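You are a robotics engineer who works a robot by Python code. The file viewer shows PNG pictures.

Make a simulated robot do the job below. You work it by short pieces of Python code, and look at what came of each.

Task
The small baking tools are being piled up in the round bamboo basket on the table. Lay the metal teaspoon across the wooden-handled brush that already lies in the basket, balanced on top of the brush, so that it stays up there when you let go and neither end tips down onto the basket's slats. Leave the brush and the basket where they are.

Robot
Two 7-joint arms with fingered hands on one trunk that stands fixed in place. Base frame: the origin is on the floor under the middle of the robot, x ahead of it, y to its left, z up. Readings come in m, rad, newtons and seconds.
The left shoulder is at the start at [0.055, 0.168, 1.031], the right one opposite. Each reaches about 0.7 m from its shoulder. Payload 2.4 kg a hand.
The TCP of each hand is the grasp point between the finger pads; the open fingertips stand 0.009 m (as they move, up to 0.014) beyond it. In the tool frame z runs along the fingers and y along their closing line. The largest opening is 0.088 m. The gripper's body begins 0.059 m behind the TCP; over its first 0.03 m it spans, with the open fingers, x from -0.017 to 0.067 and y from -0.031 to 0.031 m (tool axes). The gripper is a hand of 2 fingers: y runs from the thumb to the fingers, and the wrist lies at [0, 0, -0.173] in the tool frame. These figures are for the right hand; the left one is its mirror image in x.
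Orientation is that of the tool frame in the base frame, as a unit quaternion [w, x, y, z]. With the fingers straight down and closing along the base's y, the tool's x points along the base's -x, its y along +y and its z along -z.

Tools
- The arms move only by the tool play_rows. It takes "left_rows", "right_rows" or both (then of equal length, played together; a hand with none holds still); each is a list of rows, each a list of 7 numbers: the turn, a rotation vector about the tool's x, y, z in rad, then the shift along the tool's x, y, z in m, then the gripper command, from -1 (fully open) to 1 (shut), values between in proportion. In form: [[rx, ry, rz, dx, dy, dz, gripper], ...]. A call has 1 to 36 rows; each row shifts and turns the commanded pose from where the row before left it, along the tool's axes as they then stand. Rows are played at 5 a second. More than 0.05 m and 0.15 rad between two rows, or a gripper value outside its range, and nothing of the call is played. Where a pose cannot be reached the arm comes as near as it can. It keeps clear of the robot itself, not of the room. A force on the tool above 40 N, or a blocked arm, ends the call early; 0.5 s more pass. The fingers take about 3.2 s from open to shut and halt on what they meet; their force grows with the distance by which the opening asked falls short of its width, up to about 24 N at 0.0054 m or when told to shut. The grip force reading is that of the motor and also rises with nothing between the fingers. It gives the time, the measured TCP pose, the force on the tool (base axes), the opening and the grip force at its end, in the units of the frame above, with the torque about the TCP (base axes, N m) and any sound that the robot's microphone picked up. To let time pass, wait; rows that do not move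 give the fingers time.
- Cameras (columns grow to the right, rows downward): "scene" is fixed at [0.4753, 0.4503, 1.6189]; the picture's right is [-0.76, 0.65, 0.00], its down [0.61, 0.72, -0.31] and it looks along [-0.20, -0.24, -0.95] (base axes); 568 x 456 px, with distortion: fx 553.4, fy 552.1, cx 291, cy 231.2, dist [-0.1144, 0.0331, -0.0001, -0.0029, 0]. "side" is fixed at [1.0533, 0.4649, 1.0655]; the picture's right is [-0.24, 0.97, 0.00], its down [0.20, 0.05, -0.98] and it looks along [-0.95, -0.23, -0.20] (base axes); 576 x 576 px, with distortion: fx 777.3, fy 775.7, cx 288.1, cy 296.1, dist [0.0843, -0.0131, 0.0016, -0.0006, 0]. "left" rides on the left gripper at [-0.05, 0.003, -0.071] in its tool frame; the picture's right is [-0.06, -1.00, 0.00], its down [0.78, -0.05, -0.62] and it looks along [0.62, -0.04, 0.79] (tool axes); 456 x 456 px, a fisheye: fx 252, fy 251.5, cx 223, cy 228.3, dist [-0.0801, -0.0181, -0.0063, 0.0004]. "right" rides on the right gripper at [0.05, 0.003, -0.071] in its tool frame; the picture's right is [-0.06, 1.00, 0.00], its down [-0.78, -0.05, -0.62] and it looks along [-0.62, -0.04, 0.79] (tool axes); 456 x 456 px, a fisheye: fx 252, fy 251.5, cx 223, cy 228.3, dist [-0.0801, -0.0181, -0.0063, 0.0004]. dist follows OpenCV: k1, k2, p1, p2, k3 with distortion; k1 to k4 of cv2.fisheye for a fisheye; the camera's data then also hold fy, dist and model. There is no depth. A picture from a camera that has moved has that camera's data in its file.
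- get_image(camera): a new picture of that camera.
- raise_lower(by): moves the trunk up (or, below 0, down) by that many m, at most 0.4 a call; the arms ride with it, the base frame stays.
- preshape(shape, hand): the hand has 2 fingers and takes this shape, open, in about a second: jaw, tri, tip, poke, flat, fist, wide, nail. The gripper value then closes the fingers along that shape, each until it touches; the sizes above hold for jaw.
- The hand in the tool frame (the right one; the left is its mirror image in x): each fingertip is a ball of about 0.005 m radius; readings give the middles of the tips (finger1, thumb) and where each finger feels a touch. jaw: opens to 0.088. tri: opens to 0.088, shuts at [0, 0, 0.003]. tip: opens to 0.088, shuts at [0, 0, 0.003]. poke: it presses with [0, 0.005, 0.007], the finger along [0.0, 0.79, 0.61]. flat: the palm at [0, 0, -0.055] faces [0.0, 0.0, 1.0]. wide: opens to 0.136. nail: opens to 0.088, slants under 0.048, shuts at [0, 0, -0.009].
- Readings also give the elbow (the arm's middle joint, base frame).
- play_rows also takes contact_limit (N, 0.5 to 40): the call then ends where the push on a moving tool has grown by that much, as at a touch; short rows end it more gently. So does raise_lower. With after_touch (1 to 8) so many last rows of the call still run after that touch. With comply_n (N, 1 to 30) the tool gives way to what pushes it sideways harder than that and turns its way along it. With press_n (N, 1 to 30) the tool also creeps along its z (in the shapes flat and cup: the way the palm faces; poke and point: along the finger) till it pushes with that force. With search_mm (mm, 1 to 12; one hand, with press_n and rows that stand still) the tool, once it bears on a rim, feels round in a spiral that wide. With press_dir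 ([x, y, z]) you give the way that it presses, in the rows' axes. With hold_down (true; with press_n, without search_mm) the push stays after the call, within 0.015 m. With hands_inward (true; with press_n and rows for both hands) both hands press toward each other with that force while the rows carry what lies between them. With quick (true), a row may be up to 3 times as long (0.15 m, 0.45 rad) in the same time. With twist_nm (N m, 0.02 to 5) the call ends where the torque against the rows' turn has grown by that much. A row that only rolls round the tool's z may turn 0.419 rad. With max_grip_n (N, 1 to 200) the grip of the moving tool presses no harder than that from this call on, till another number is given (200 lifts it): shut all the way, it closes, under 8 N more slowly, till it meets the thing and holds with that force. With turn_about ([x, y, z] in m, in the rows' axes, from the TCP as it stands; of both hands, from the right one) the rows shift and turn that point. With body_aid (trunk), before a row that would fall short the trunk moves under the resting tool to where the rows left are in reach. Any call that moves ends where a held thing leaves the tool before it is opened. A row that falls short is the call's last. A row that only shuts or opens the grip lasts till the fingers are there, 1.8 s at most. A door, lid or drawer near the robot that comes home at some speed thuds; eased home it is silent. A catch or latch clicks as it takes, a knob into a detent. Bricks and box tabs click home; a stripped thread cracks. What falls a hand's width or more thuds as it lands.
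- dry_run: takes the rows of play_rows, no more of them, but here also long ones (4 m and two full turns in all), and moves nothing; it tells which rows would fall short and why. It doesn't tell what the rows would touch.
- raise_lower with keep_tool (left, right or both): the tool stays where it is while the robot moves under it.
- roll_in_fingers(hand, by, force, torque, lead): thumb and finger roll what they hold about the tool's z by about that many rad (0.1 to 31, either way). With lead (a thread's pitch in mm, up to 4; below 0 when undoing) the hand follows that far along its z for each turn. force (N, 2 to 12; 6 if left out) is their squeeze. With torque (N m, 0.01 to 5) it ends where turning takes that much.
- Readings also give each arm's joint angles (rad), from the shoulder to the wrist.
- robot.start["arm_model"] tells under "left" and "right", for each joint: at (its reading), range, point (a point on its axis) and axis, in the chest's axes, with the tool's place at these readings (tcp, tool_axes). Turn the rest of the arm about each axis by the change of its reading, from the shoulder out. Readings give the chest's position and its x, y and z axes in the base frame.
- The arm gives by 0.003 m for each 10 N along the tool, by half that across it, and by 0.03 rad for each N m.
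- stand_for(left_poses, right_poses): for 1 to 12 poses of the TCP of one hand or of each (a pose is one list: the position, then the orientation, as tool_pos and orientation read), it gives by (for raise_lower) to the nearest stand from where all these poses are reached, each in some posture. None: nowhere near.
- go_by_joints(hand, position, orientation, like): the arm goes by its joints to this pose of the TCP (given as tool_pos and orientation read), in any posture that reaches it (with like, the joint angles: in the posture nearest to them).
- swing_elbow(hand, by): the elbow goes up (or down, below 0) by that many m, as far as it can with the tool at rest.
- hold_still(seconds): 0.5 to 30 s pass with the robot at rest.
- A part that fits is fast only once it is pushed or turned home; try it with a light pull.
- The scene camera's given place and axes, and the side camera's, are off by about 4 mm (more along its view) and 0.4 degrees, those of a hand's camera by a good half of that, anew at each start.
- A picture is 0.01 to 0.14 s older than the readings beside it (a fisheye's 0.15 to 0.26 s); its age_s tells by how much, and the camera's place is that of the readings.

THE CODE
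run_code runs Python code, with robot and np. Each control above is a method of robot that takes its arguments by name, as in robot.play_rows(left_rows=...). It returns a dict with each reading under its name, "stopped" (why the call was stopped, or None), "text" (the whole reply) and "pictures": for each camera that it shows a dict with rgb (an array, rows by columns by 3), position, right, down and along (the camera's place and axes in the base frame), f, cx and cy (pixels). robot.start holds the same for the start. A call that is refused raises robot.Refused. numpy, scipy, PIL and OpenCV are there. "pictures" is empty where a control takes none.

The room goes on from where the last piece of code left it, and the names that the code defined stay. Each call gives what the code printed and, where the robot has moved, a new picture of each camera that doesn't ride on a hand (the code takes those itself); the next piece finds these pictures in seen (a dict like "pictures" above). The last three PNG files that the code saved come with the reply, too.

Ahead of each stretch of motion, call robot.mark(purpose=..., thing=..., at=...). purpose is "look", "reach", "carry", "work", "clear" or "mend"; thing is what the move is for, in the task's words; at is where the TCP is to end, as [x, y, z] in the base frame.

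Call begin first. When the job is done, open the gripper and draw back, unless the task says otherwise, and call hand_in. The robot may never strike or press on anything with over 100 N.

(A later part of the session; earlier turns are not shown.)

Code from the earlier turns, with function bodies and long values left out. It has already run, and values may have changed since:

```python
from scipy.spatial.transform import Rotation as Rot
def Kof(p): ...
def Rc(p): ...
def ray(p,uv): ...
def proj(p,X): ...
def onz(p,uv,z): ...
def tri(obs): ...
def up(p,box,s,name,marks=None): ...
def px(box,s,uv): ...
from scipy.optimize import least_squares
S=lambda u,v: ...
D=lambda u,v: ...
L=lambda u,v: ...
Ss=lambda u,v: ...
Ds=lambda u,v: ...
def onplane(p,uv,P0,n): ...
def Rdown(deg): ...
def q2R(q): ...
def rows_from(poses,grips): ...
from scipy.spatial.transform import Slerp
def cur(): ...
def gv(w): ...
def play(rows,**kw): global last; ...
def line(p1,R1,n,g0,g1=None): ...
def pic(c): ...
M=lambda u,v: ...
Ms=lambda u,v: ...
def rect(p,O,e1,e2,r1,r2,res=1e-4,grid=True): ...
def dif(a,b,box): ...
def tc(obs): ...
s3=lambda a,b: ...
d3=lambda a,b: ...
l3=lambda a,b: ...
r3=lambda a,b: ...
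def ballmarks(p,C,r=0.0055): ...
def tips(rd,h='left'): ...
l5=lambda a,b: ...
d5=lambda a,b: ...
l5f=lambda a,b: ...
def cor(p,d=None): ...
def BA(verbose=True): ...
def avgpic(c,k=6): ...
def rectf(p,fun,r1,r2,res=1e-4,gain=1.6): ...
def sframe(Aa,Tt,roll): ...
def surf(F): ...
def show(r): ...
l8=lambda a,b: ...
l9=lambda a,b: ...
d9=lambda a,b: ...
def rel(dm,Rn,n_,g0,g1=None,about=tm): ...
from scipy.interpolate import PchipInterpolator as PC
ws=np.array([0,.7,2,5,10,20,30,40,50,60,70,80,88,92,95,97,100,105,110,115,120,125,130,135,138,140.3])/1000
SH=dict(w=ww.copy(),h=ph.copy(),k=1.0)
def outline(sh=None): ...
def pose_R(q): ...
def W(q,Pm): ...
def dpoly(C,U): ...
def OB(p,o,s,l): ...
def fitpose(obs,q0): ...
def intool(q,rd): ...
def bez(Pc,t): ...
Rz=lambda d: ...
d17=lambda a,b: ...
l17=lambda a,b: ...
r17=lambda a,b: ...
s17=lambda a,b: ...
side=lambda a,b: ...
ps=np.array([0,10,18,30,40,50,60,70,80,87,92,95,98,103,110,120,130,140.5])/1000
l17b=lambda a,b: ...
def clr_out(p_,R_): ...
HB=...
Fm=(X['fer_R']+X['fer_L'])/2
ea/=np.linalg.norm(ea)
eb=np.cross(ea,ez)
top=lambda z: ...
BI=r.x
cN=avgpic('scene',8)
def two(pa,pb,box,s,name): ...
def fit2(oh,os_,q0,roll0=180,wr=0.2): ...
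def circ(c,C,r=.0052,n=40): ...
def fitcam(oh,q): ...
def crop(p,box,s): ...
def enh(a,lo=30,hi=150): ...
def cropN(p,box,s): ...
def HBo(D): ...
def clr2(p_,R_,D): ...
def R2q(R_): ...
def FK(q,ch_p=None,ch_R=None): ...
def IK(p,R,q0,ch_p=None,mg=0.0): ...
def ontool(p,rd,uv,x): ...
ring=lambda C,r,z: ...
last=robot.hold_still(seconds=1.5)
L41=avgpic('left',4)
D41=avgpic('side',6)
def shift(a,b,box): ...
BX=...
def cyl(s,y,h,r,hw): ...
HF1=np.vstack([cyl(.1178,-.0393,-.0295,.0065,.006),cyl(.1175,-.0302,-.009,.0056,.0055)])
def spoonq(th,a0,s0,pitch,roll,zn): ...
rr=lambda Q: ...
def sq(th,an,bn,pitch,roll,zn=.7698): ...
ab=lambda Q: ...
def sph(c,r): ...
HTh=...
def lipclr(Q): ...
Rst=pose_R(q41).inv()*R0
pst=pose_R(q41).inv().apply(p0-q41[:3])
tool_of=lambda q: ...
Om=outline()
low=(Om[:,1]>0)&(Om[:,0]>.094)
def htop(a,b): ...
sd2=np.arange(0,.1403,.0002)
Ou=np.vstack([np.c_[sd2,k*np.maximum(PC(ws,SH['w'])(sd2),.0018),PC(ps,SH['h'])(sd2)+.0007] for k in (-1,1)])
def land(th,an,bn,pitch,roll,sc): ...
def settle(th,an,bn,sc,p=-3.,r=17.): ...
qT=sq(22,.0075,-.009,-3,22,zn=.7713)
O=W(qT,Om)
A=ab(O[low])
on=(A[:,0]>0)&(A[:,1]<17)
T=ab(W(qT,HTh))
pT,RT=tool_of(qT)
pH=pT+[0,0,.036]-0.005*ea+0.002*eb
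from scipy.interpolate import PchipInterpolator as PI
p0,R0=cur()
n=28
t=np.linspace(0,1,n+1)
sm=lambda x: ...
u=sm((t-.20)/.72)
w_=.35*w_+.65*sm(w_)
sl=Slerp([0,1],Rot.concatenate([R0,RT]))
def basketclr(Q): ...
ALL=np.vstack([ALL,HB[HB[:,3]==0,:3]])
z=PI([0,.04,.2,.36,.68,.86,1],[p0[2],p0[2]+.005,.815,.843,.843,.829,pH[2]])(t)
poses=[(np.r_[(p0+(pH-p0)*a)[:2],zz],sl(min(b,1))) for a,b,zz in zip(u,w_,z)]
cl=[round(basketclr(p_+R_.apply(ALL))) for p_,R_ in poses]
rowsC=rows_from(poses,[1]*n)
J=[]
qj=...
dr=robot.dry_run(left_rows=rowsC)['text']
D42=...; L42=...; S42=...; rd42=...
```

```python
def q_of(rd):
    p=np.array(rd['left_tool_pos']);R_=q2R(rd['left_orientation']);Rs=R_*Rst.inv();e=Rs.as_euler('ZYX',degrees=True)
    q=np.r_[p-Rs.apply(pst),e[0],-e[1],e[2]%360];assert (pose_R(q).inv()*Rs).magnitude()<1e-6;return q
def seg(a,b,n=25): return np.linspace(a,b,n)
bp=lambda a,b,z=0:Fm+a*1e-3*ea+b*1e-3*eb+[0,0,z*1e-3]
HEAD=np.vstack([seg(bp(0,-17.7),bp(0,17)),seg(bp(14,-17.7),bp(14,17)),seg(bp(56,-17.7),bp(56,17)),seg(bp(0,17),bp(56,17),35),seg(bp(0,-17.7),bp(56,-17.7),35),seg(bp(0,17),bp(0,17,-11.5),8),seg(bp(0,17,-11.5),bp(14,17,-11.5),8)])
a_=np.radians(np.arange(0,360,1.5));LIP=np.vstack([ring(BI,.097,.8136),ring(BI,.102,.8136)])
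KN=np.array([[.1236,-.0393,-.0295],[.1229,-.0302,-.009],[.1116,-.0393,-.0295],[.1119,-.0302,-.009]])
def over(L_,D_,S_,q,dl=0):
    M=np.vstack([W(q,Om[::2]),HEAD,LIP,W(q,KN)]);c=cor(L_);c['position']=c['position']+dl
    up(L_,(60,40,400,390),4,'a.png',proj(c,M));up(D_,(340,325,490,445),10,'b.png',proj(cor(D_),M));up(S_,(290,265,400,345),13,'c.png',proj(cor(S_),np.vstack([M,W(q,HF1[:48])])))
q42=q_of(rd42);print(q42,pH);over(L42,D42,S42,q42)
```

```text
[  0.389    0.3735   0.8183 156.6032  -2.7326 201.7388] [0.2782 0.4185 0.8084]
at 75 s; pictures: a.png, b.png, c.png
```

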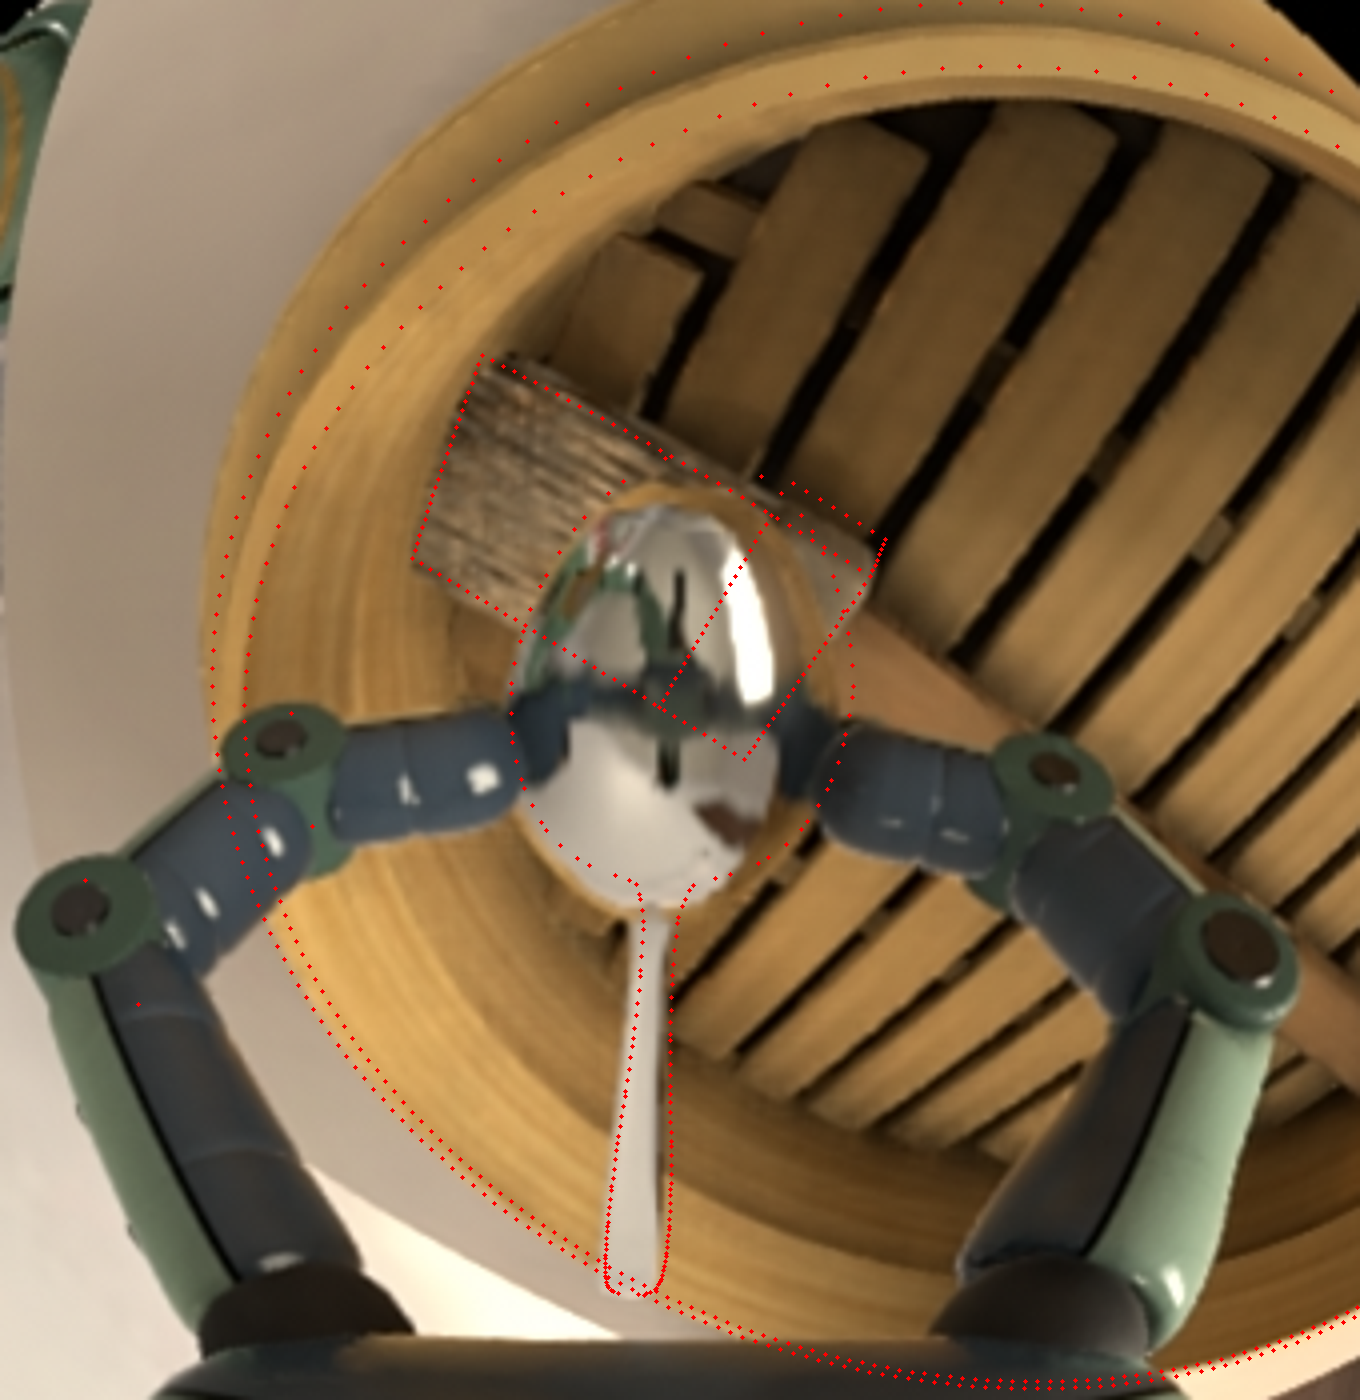

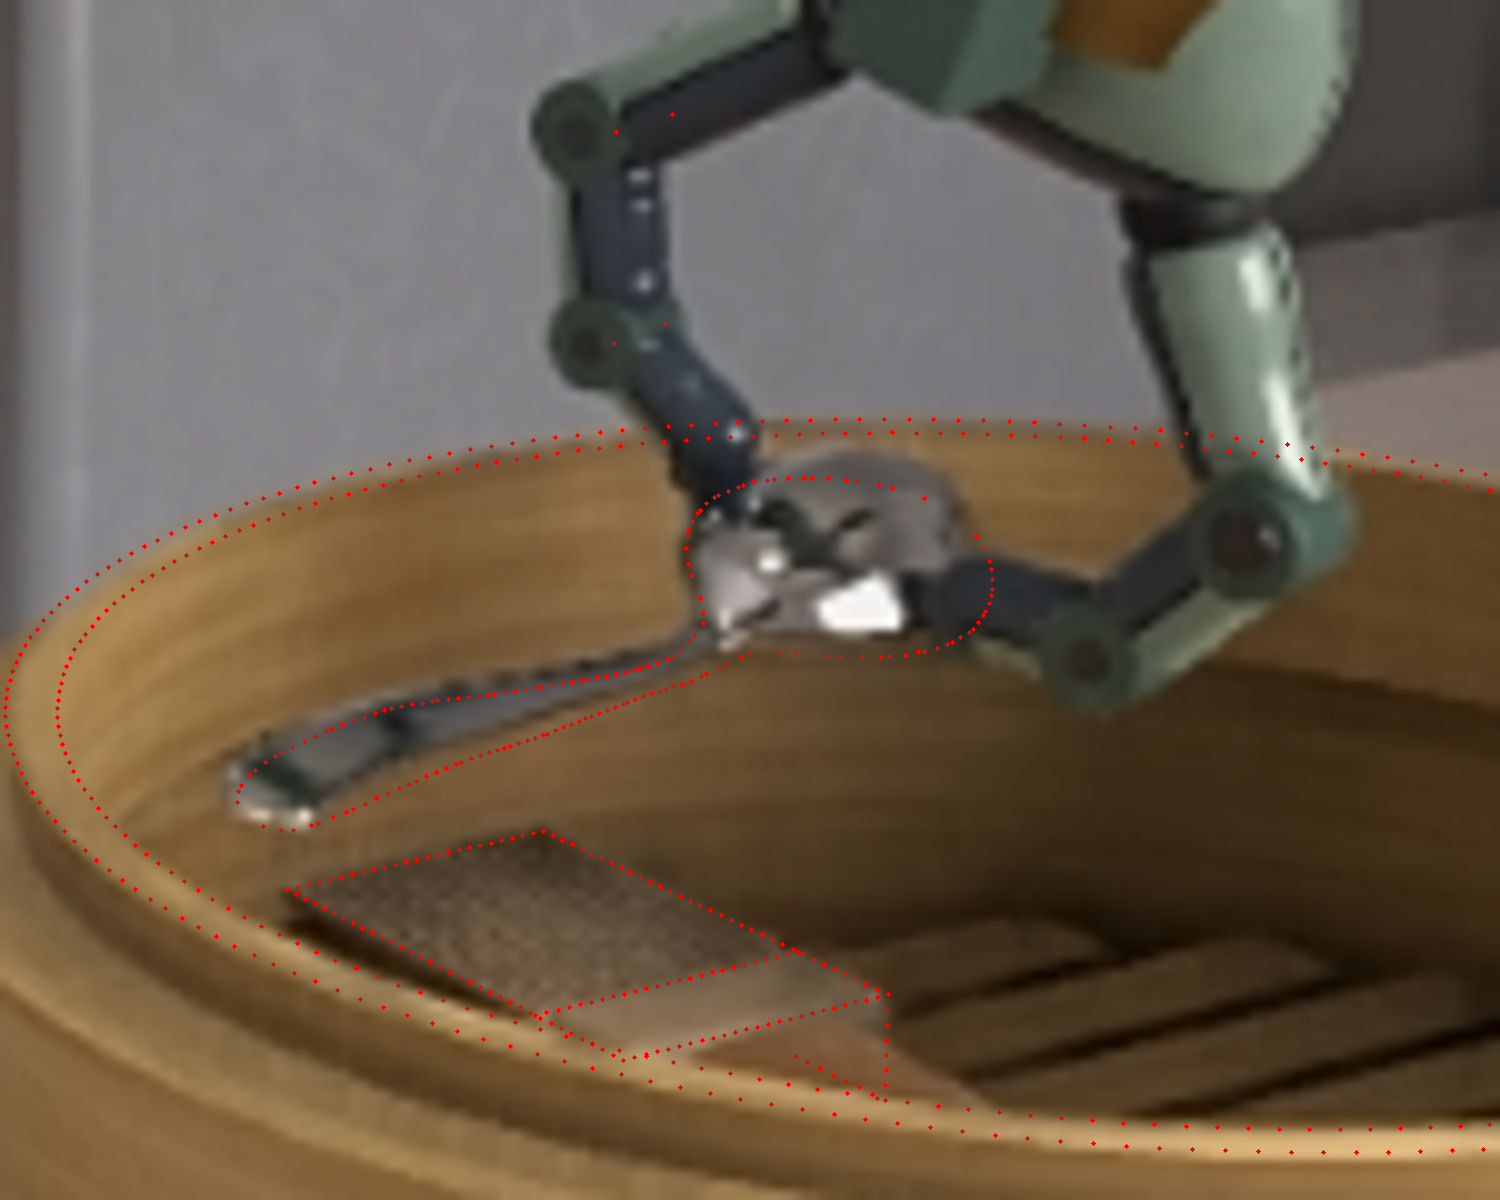

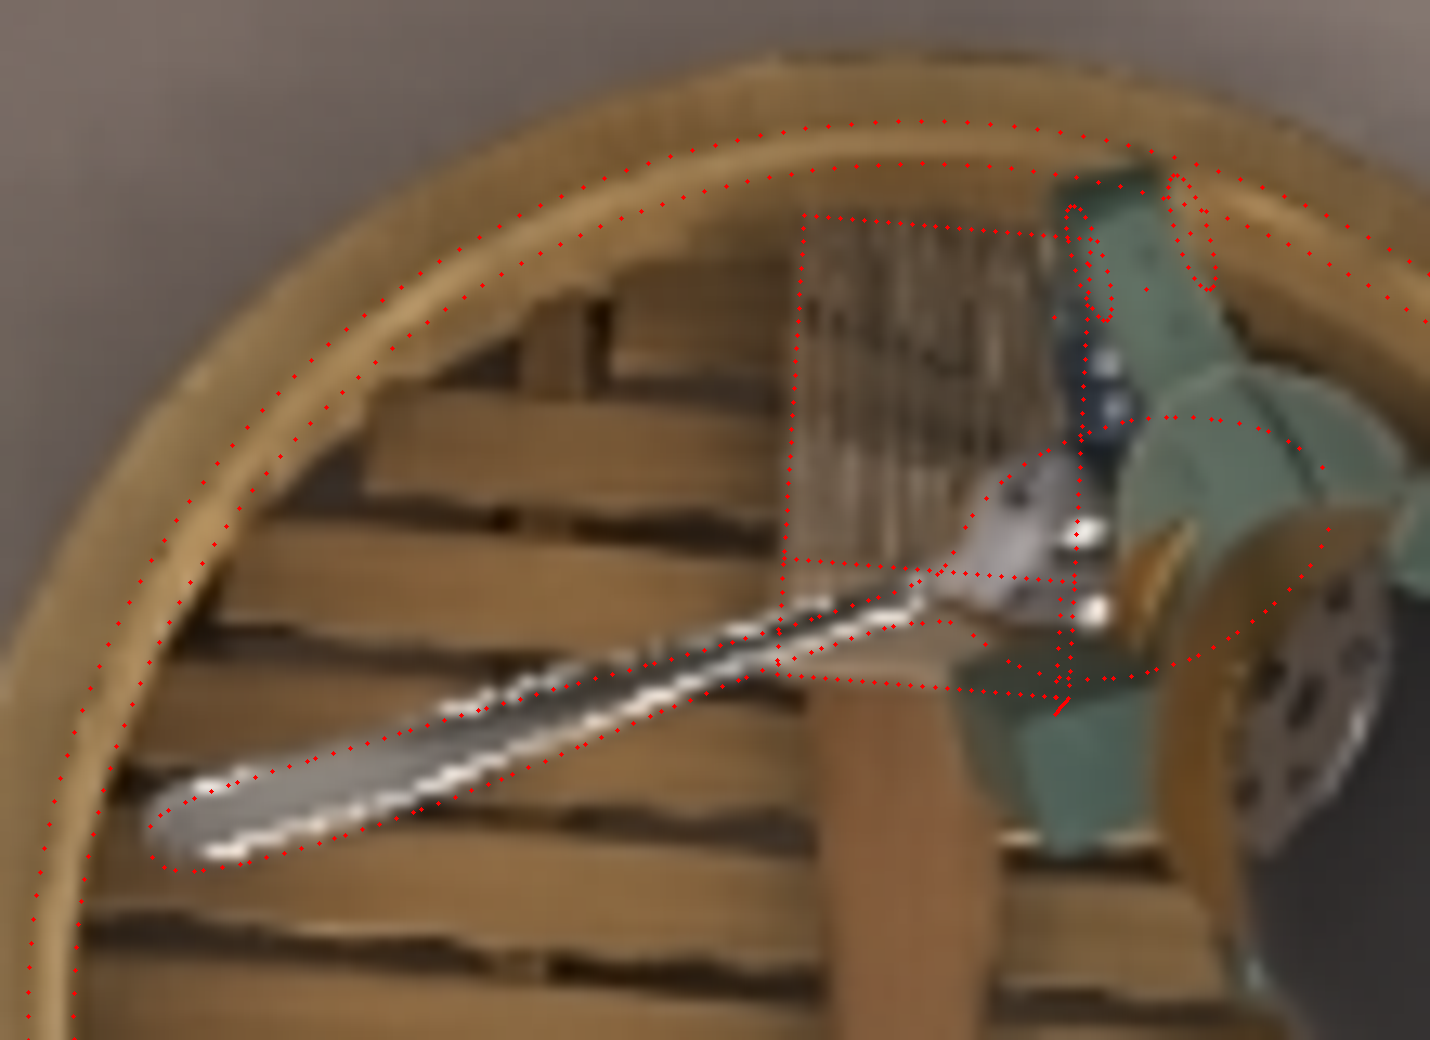

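```python
def fitfix(obs,q0,wr=1.0):
    cs=[cor(p) for p,_ in obs];sh=dict(SH);sh['w']=np.maximum(SH['w'],.0021)+.0003;Ox=outline(sh)
    f=lambda q:np.concatenate([dpoly(proj(c,W(q,Ox)),U)/.35 for c,(_,U) in zip(cs,obs)]+[(q[3:]-q0[3:])*wr])
    r=least_squares(f,q0,x_scale=[1e-3]*3+[1]*3,loss='soft_l1');print('pose',r.x,'rms',np.sqrt(np.mean(r.fun**2)).round(2));return r.x
oS=OB(S42,(290,265),13,[(138,830),(200,777),(330,745),(470,697),(640,652),(800,600),(900,578),(215,862),(330,835),(470,778),(660,707),(880,626),(1000,475),(1050,447),(990,630)])
oD=OB(D42,(340,325),10,[(222,785),(280,733),(370,700),(500,675),(650,645),(290,828),(380,775),(500,725),(650,680),(690,580),(686,535),(800,636),(880,640)])
q42f=fitfix([oS,oD],q42)
NK=np.array([[.088,0,.0057]])
print('neck',ab(W(q42f,NK)),'from readings',ab(W(q42,NK)),'target',ab(W(qT,NK)))
K=tc([(S42,px((290,265),13,(1072,243))),(D42,px((340,325),10,(577,130)))]);print(K,pose_R(q42f).inv().apply(K[0]-q42f[:3]))
for uv in [(1056,186),(1152,160)]:
    P=onz(cor(S42),px((290,265),13,uv),K[0][2]+.0015);print(P,pose_R(q42f).inv().apply(P-q42f[:3]),rr(P[None]))
over(L42,D42,S42,q42f)
```

```text
pose [  0.3886   0.3722   0.8189 156.1553  -2.0285 201.7209] rms 1.12
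neck [[  1.7062 -10.153   41.5376]] from readings [[ 1.0643 -9.9101 39.8107]] target [[ 7.5 -9.   2.3]]
(array([0.2744, 0.3916, 0.8549]), [array([-0.3, -0.3]), array([0.6, 0.1])]) [ 0.1109 -0.0411 -0.0265]
[0.2718 0.3866 0.8564] [ 0.1112 -0.0469 -0.0259] [0.0848]
[0.2619 0.3913 0.8564] [ 0.1222 -0.0468 -0.0263] [0.0893]
at 75 s; pictures: a.png, b.png, c.png
```

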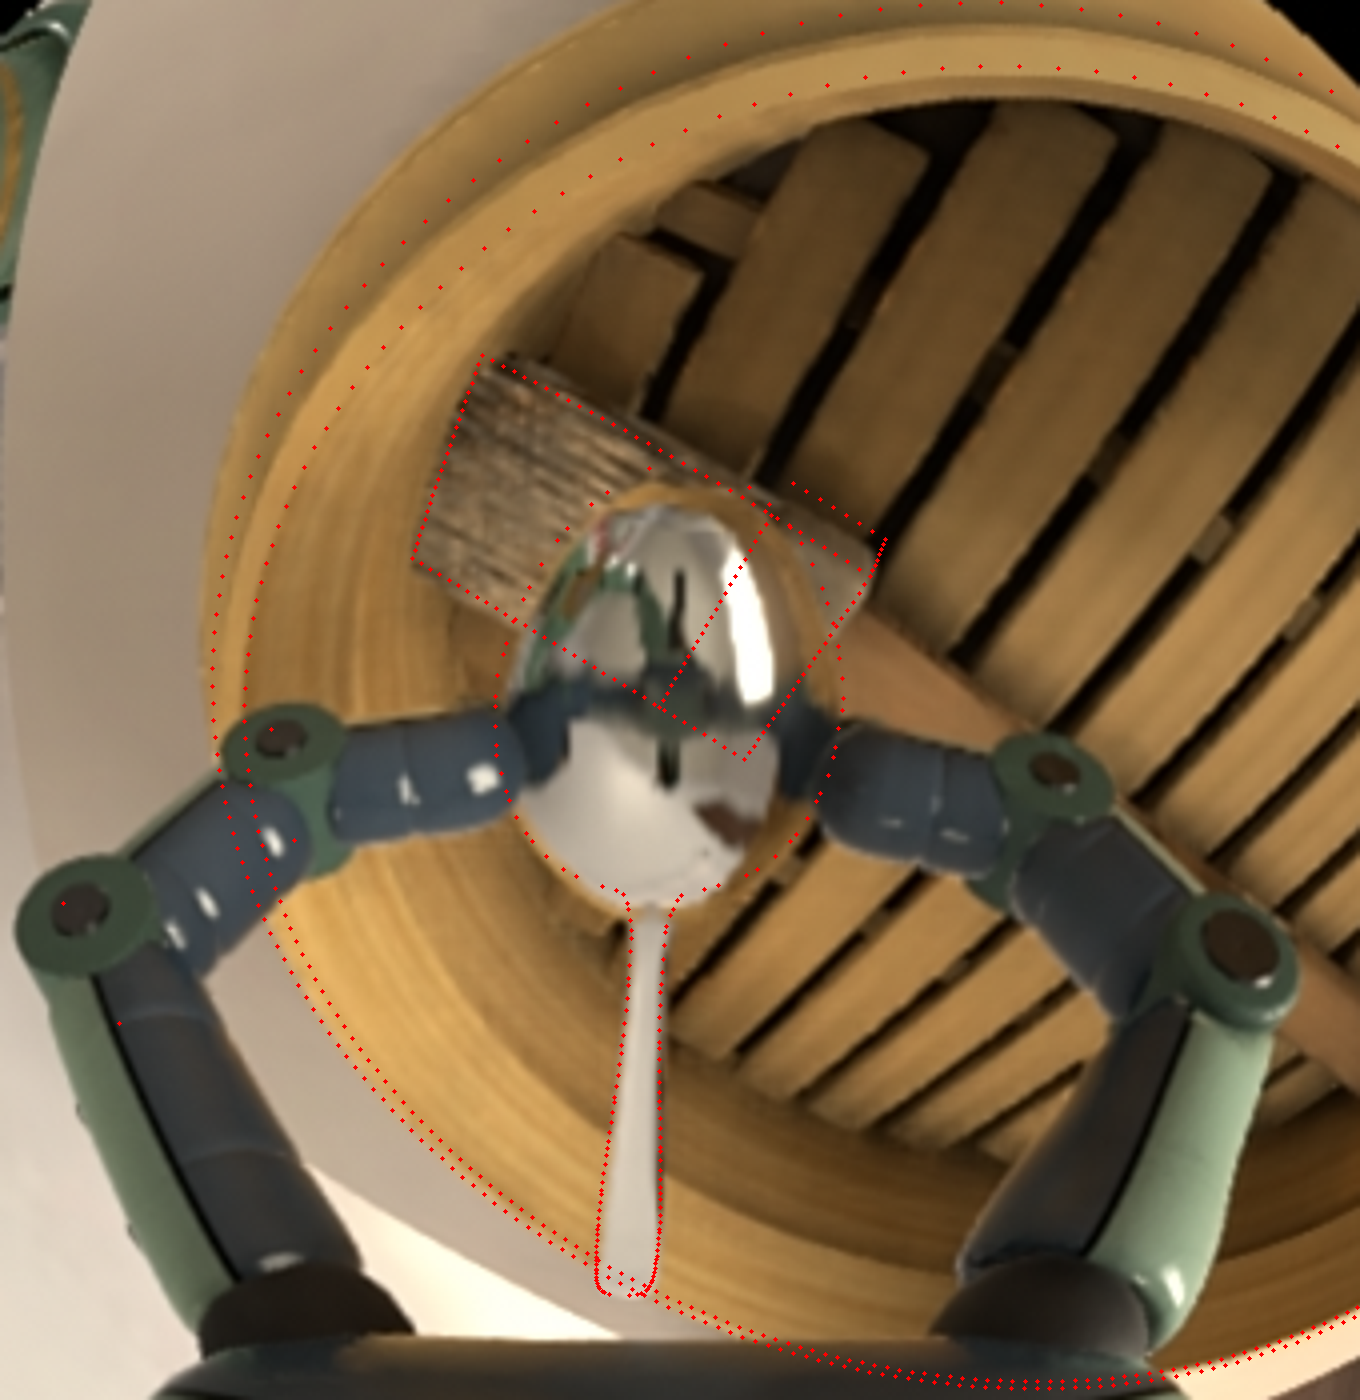

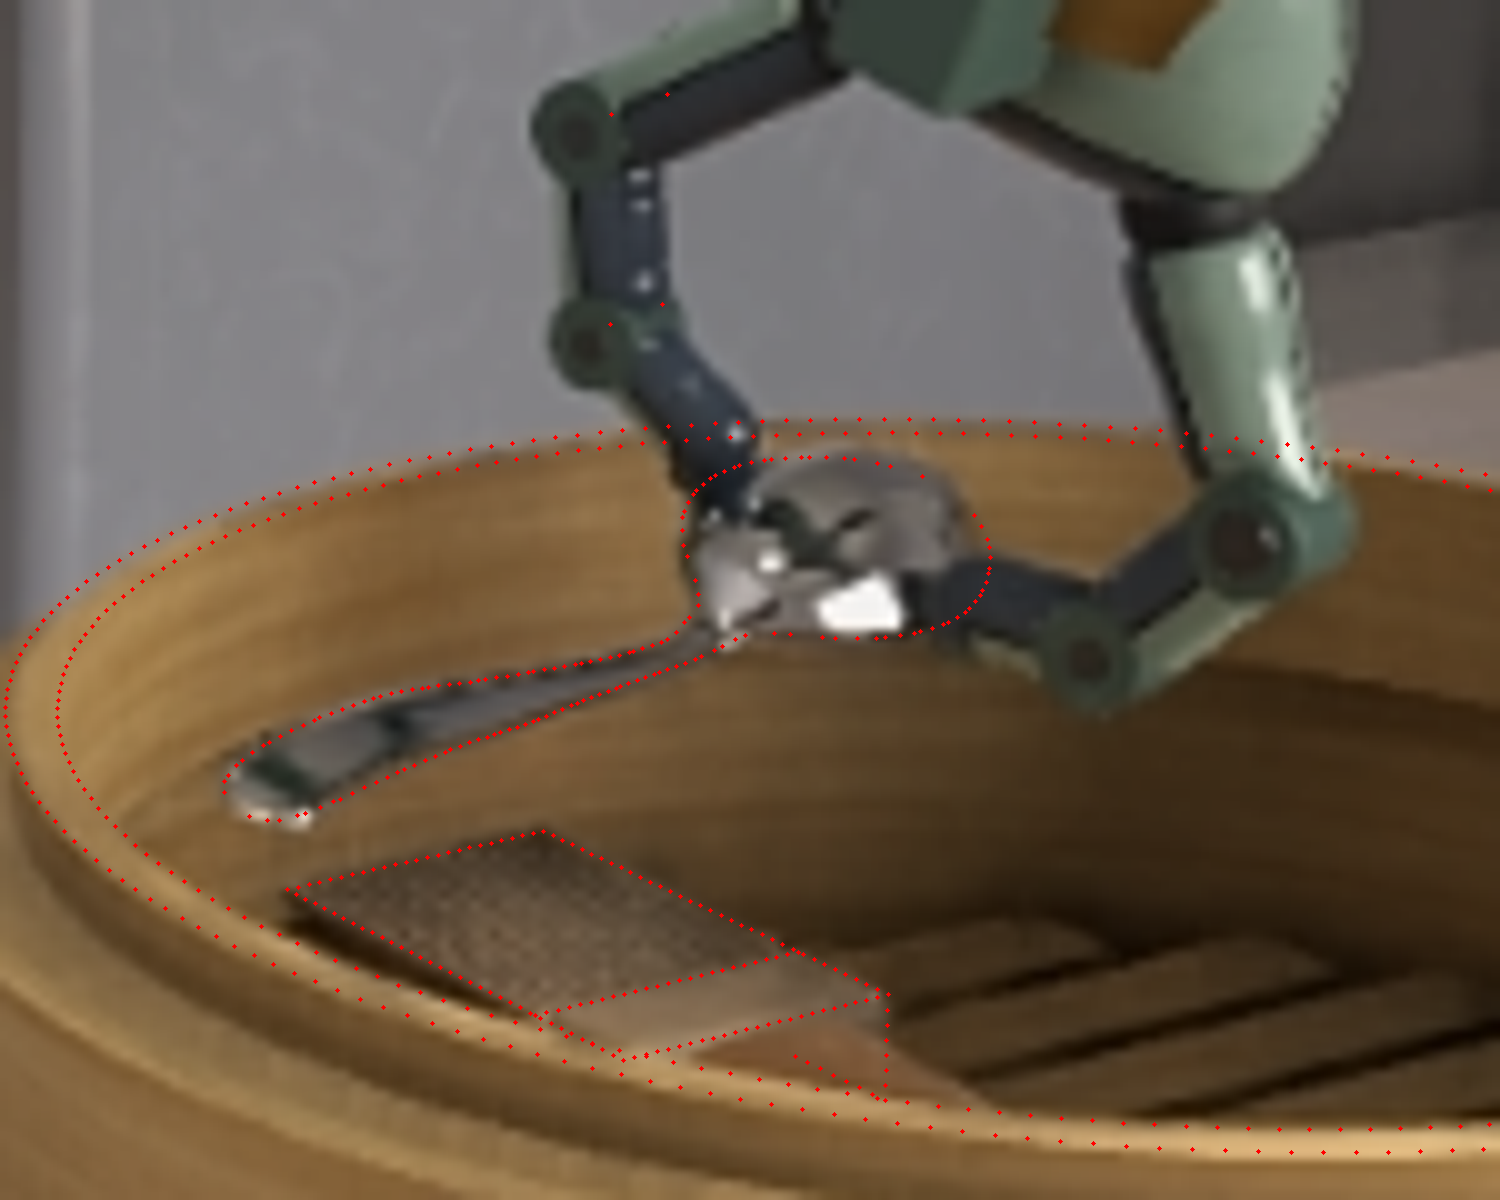

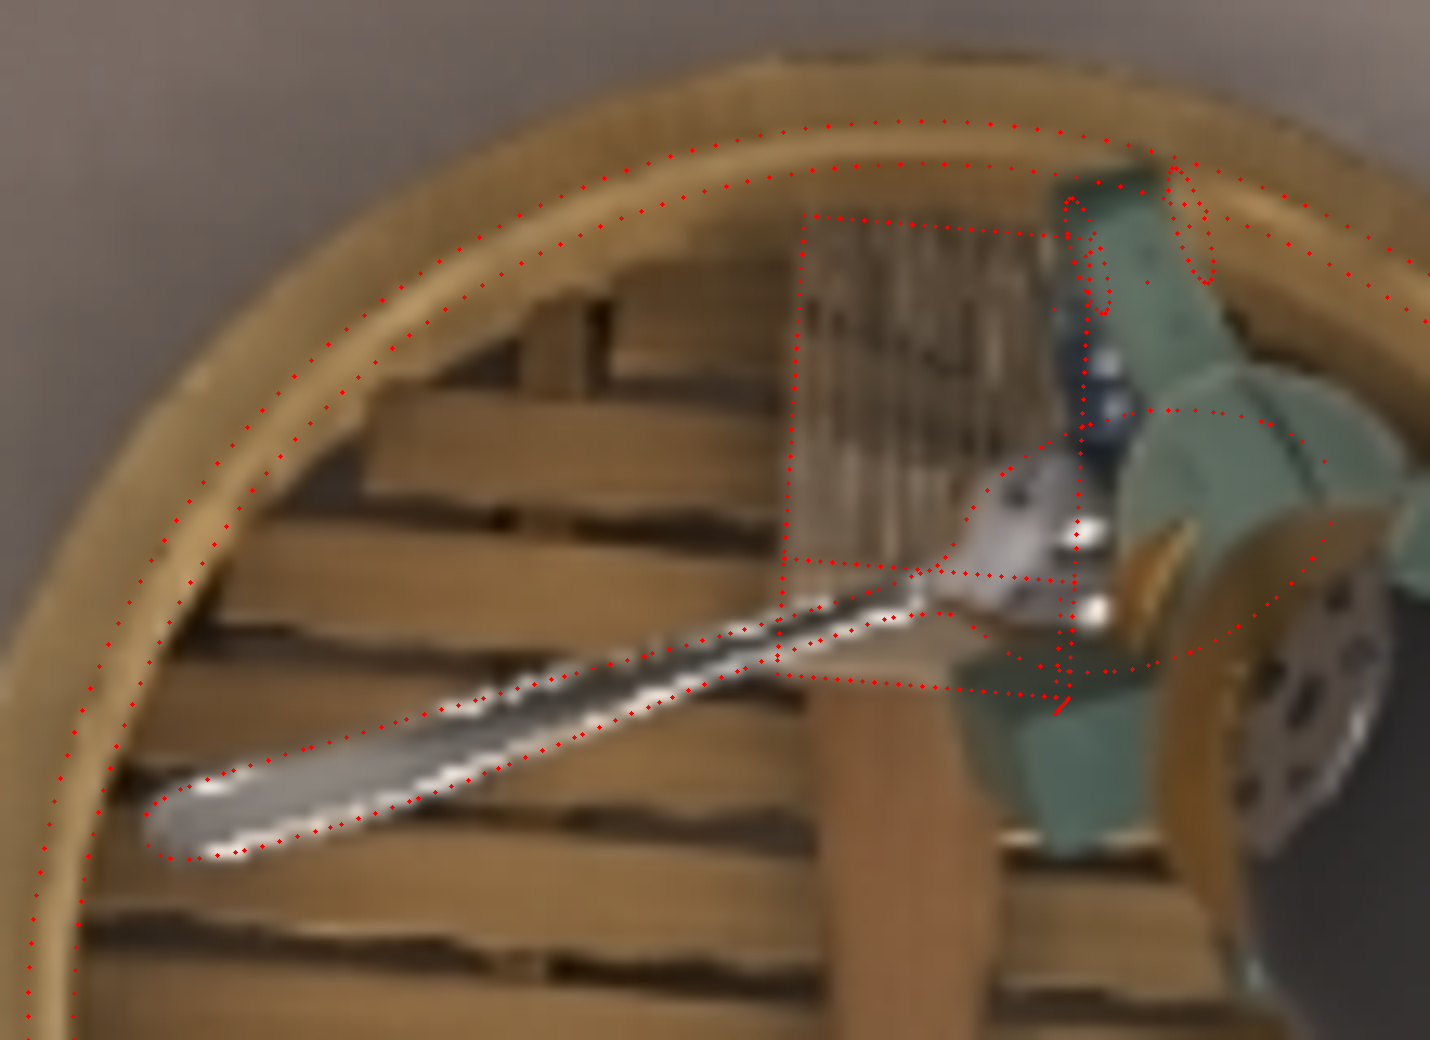

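```python
HF1=np.vstack([cyl(.1167,-.0407,-.027,.0065,.0056),cyl(.1167,-.0312,-.0075,.0056,.0052)])
p0,R0=cur()
rd43=play(rel(0.0042*ea+0.0012*eb+[0,0,-.033],R0,7,1)+[[0,0,0,0,0,0,1]]*2,contact_limit=3)
L43=avgpic('left',6);D43=avgpic('side',12);S43=avgpic('scene',12)
up(L43,(60,40,400,390),4,'a.png');up(D43,(340,345,490,455),10,'b.png');up(S43,(290,265,400,345),13,'c.png');print(ab(W(q_of(rd43),NK)))
```

```text
time_s: 76.8
left_tool_pos: [0.2748, 0.4169, 0.7776]
left_orientation: [0.176, 0.961, -0.211, -0.034]
left_contact_force: [-0.5, 0.3, 0.4]
left_mean force: [0.01, 0.42, -0.2]
left_torque: [-0.01, 0.01, -0.01]
left_gripper_width: 0.0229
left_grip_force: 5.0
left_fingertips: [[0.0006, 0.017, -0.0096], [-0.0003, -0.0175, -0.0086]]
left_touch: [[0.0016, 0.0143, -0.0062], [0.0013, -0.0139, -0.0051]]
left_joint angles: [-0.03, 2.152, -0.576, 1.717, -0.586, 1.051, 0.693]
left joints allow a turn about the tool's z of: [4.014, -2.967]
[[ 6.0462 -5.7056  7.4208]]
at 77 s; pictures: scene, side, a.png, b.png, c.png
```

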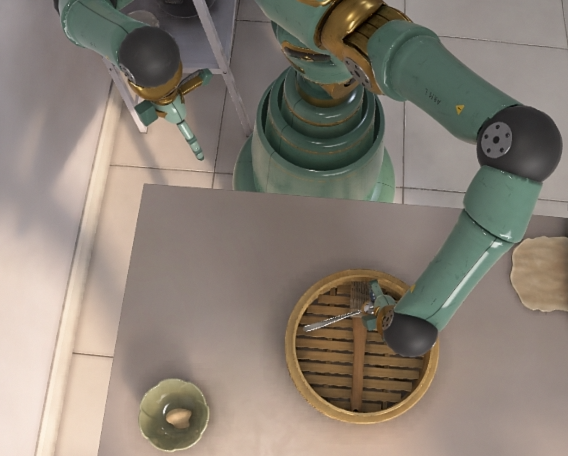

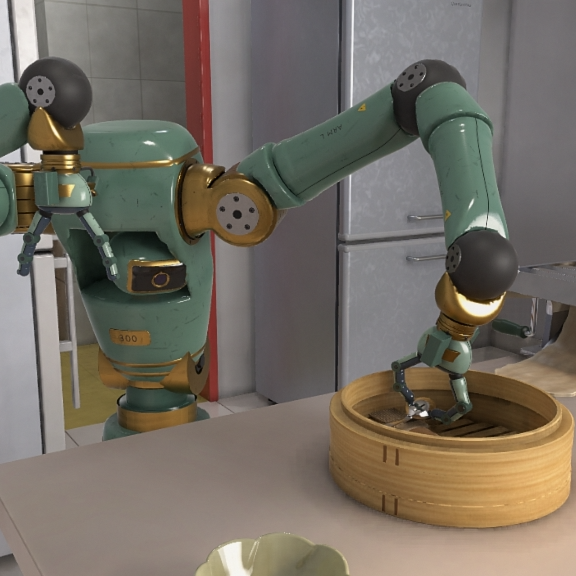

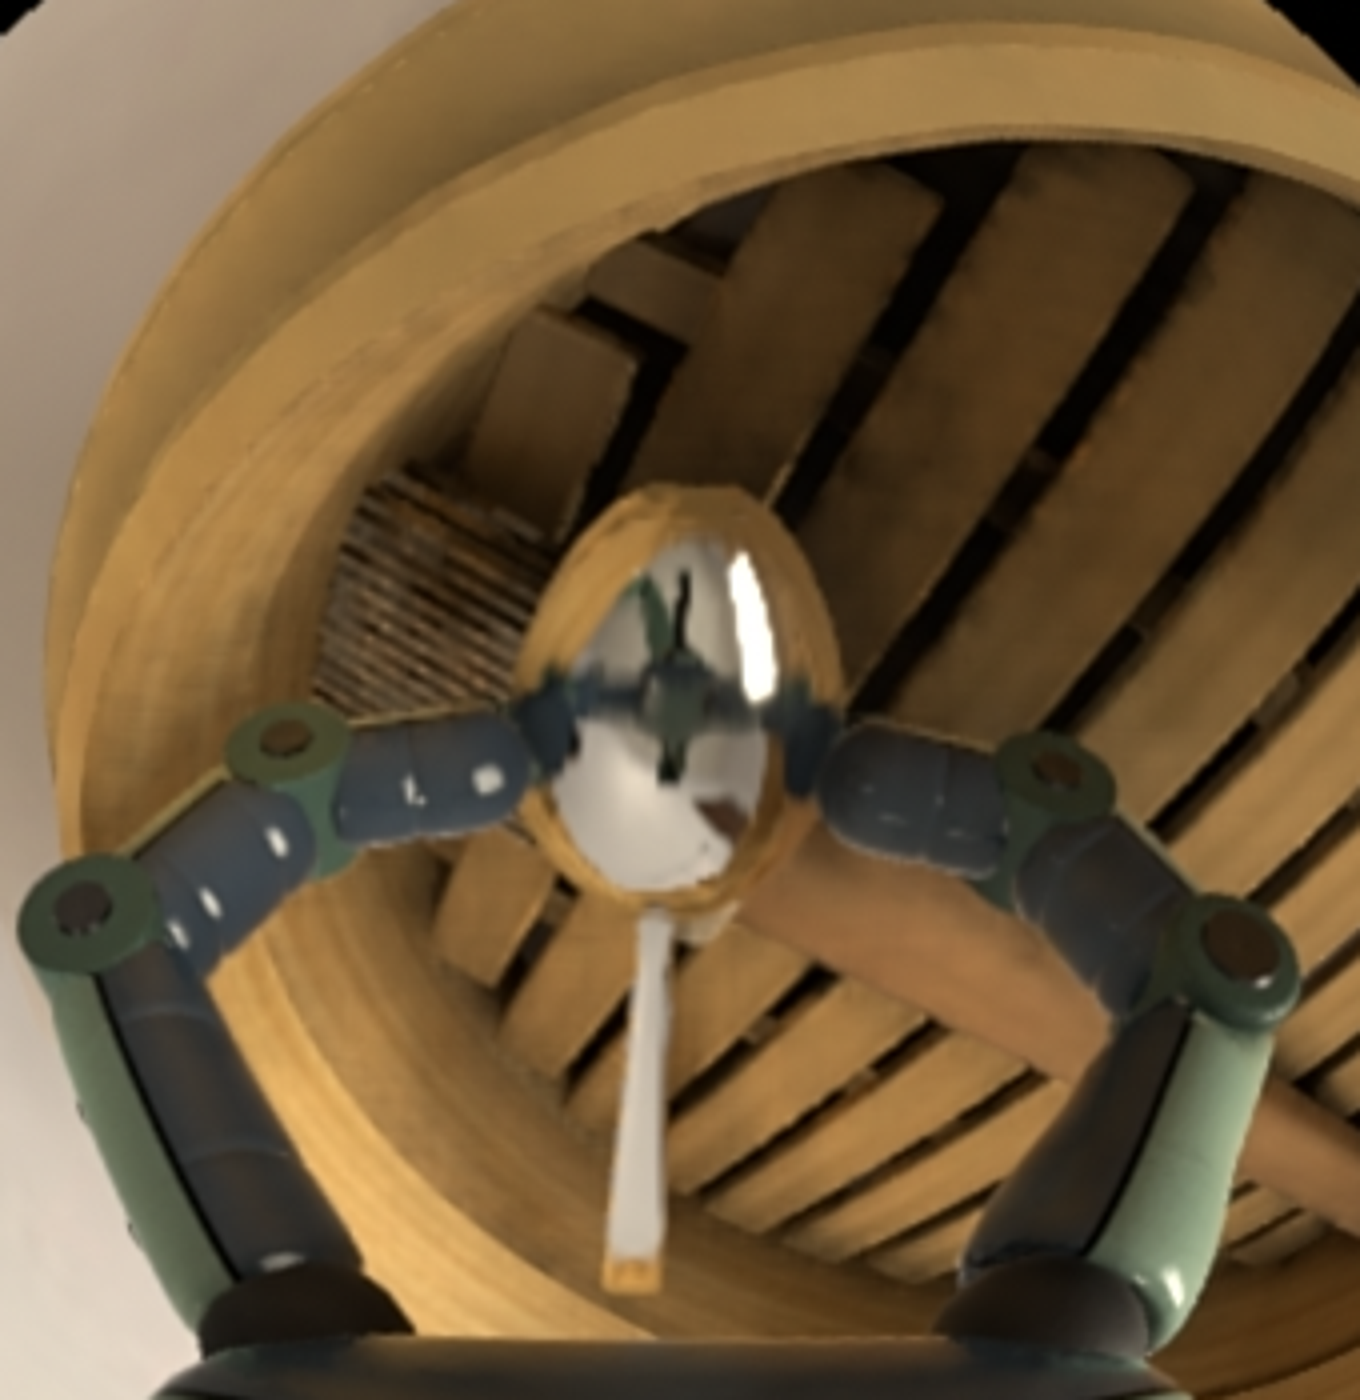

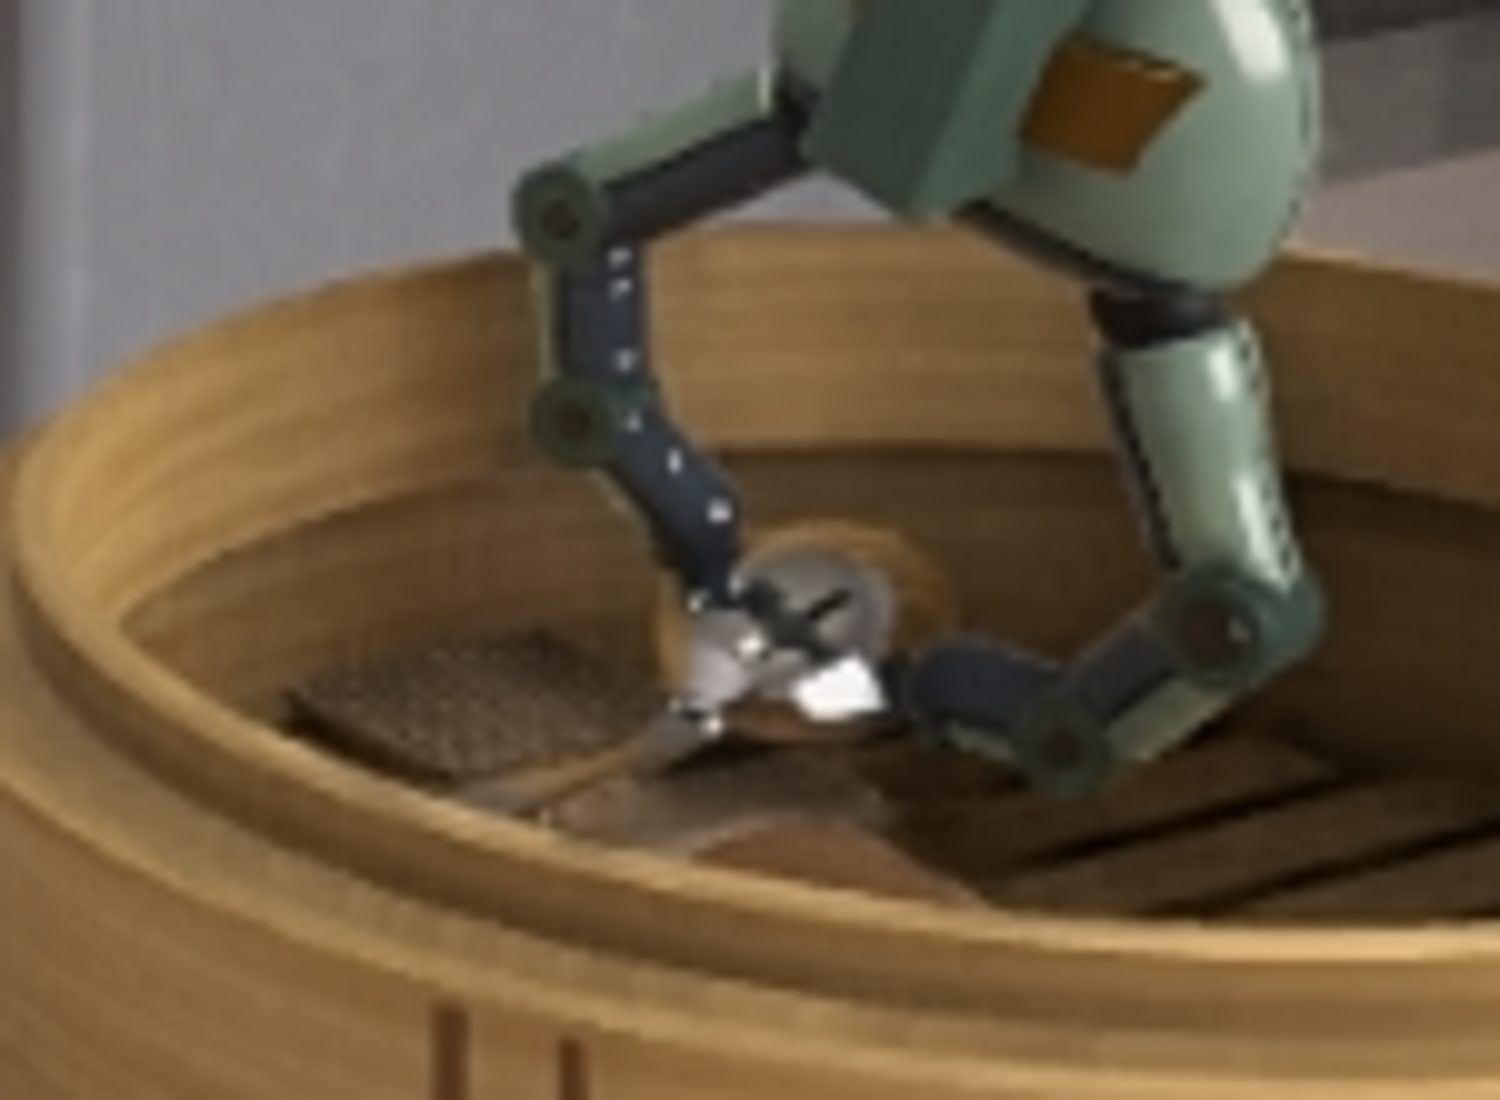

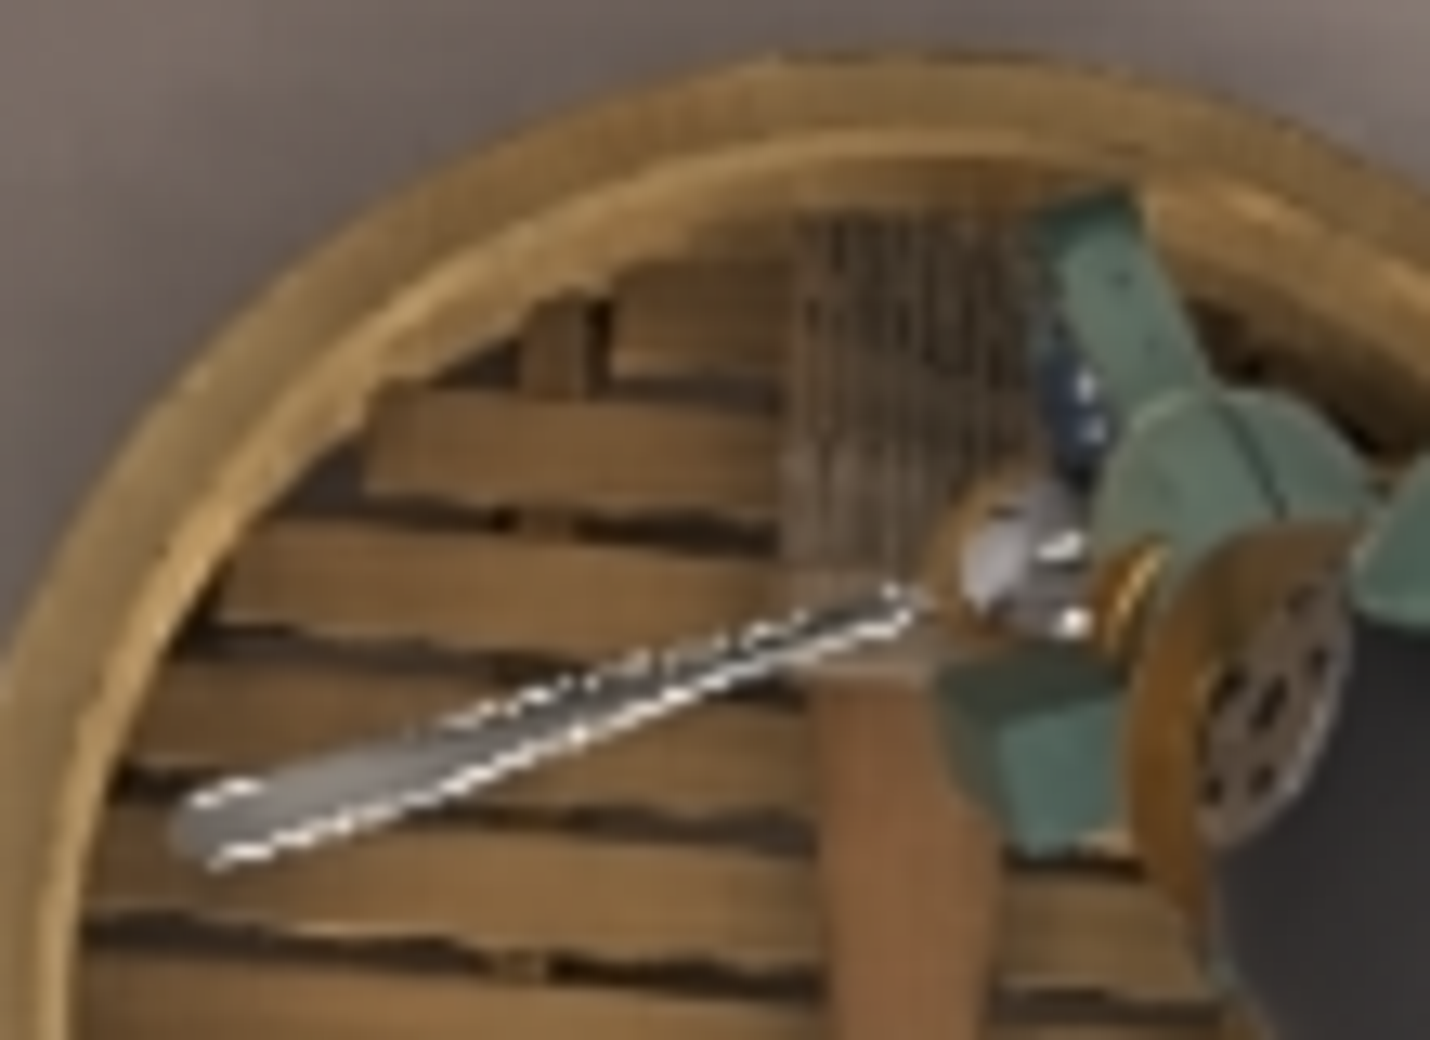

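```python
for k,b in {'stitch':(378,440,405,468),'left':(322,400,345,470),'bottom':(420,510,500,535),'right':(540,400,575,500)}.items(): print('side',k,shift(D41,D42,b),shift(D42,D43,b))
for k,b in {'low':(330,370,400,430),'left':(280,335,330,400)}.items(): print('scene',k,shift(cN,S42,b),shift(S42,S43,b))
oS=OB(S43,(290,265),13,[(160,833),(210,785),(330,752),(470,708),(640,660),(800,612),(890,588),(225,866),(330,840),(470,788),(660,717),(880,634),(945,520),(985,478),(975,640)])
oD=OB(D43,(340,345),10,[(470,785),(560,762),(630,738),(560,812),(640,775),(700,745),(657,660),(660,610),(760,735),(850,740)])
q43=q_of(rd43);q43f=fitfix([oS,oD],np.r_[q43[:3],q42f[3],-2.5,q42f[5]],wr=3)
print('neck',ab(W(q43f,NK)))
K=tc([(S43,px((290,265),13,(1052,265))),(D43,px((340,345),10,(559,212)))]);print(K,pose_R(q43f).inv().apply(K[0]-q43f[:3]))
P=onz(cor(S43),px((290,265),13,(1132,183)),K[0][2]+.0015);print(P,rr(P[None]),lipclr(W(q43f,HF1)))
O=W(q43f,Om);A=ab(O[low]);on=(A[:,0]>0)&(A[:,1]<17);print('rim height',A[on,2].min()-.8,'min a',A[A[:,1]<17,0].min())
# hand camera placed by the spoon it holds
ohh=OB(L43,(60,40),4,[(690,486),(620,502),(565,555),(526,625),(510,690),(605,1280),(662,1280),(612,1170),(668,1170),(624,1040),(672,1040),(842,700),(830,615),(792,540),(747,495),(632,1297)])
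c43=fitcam(ohh,q43f);over(L43,D43,S43,q43f,c43['position']-cor(L43)['position'])
```

```text
side stitch [-4.51 -1.3   0.28] [-0.01  0.08  1.  ]
side left None [-0.02  0.08  1.  ]
side bottom [-0.16 -0.03  0.99] [ 0.01 -0.03  1.  ]
side right [-0.03  0.05  1.  ] [-0.01  0.03  1.  ]
scene low [-0.02  0.02  1.  ] [0.06 0.02 1.  ]
scene left [ 0.05 -0.01  0.99] [ 0.02 -0.02  1.  ]
pose [  0.384    0.3707   0.7859 156.6411  -2.4919 201.7419] rms 0.83
neck [[ 6.699  -8.3791  7.7591]]
(array([0.2694, 0.3898, 0.8227]), [array([-0.2, -0.2]), array([0.4, 0. ])]) [ 0.1111 -0.0413 -0.0284]
[0.2564 0.3893 0.8242] [0.0949] 4.2443660870059485
rim height 5.599123780172378 min a 1.164820011731044
cam shift [-0.002  -0.0012  0.0008] 0.63
at 77 s; pictures: a.png, b.png, c.png
```

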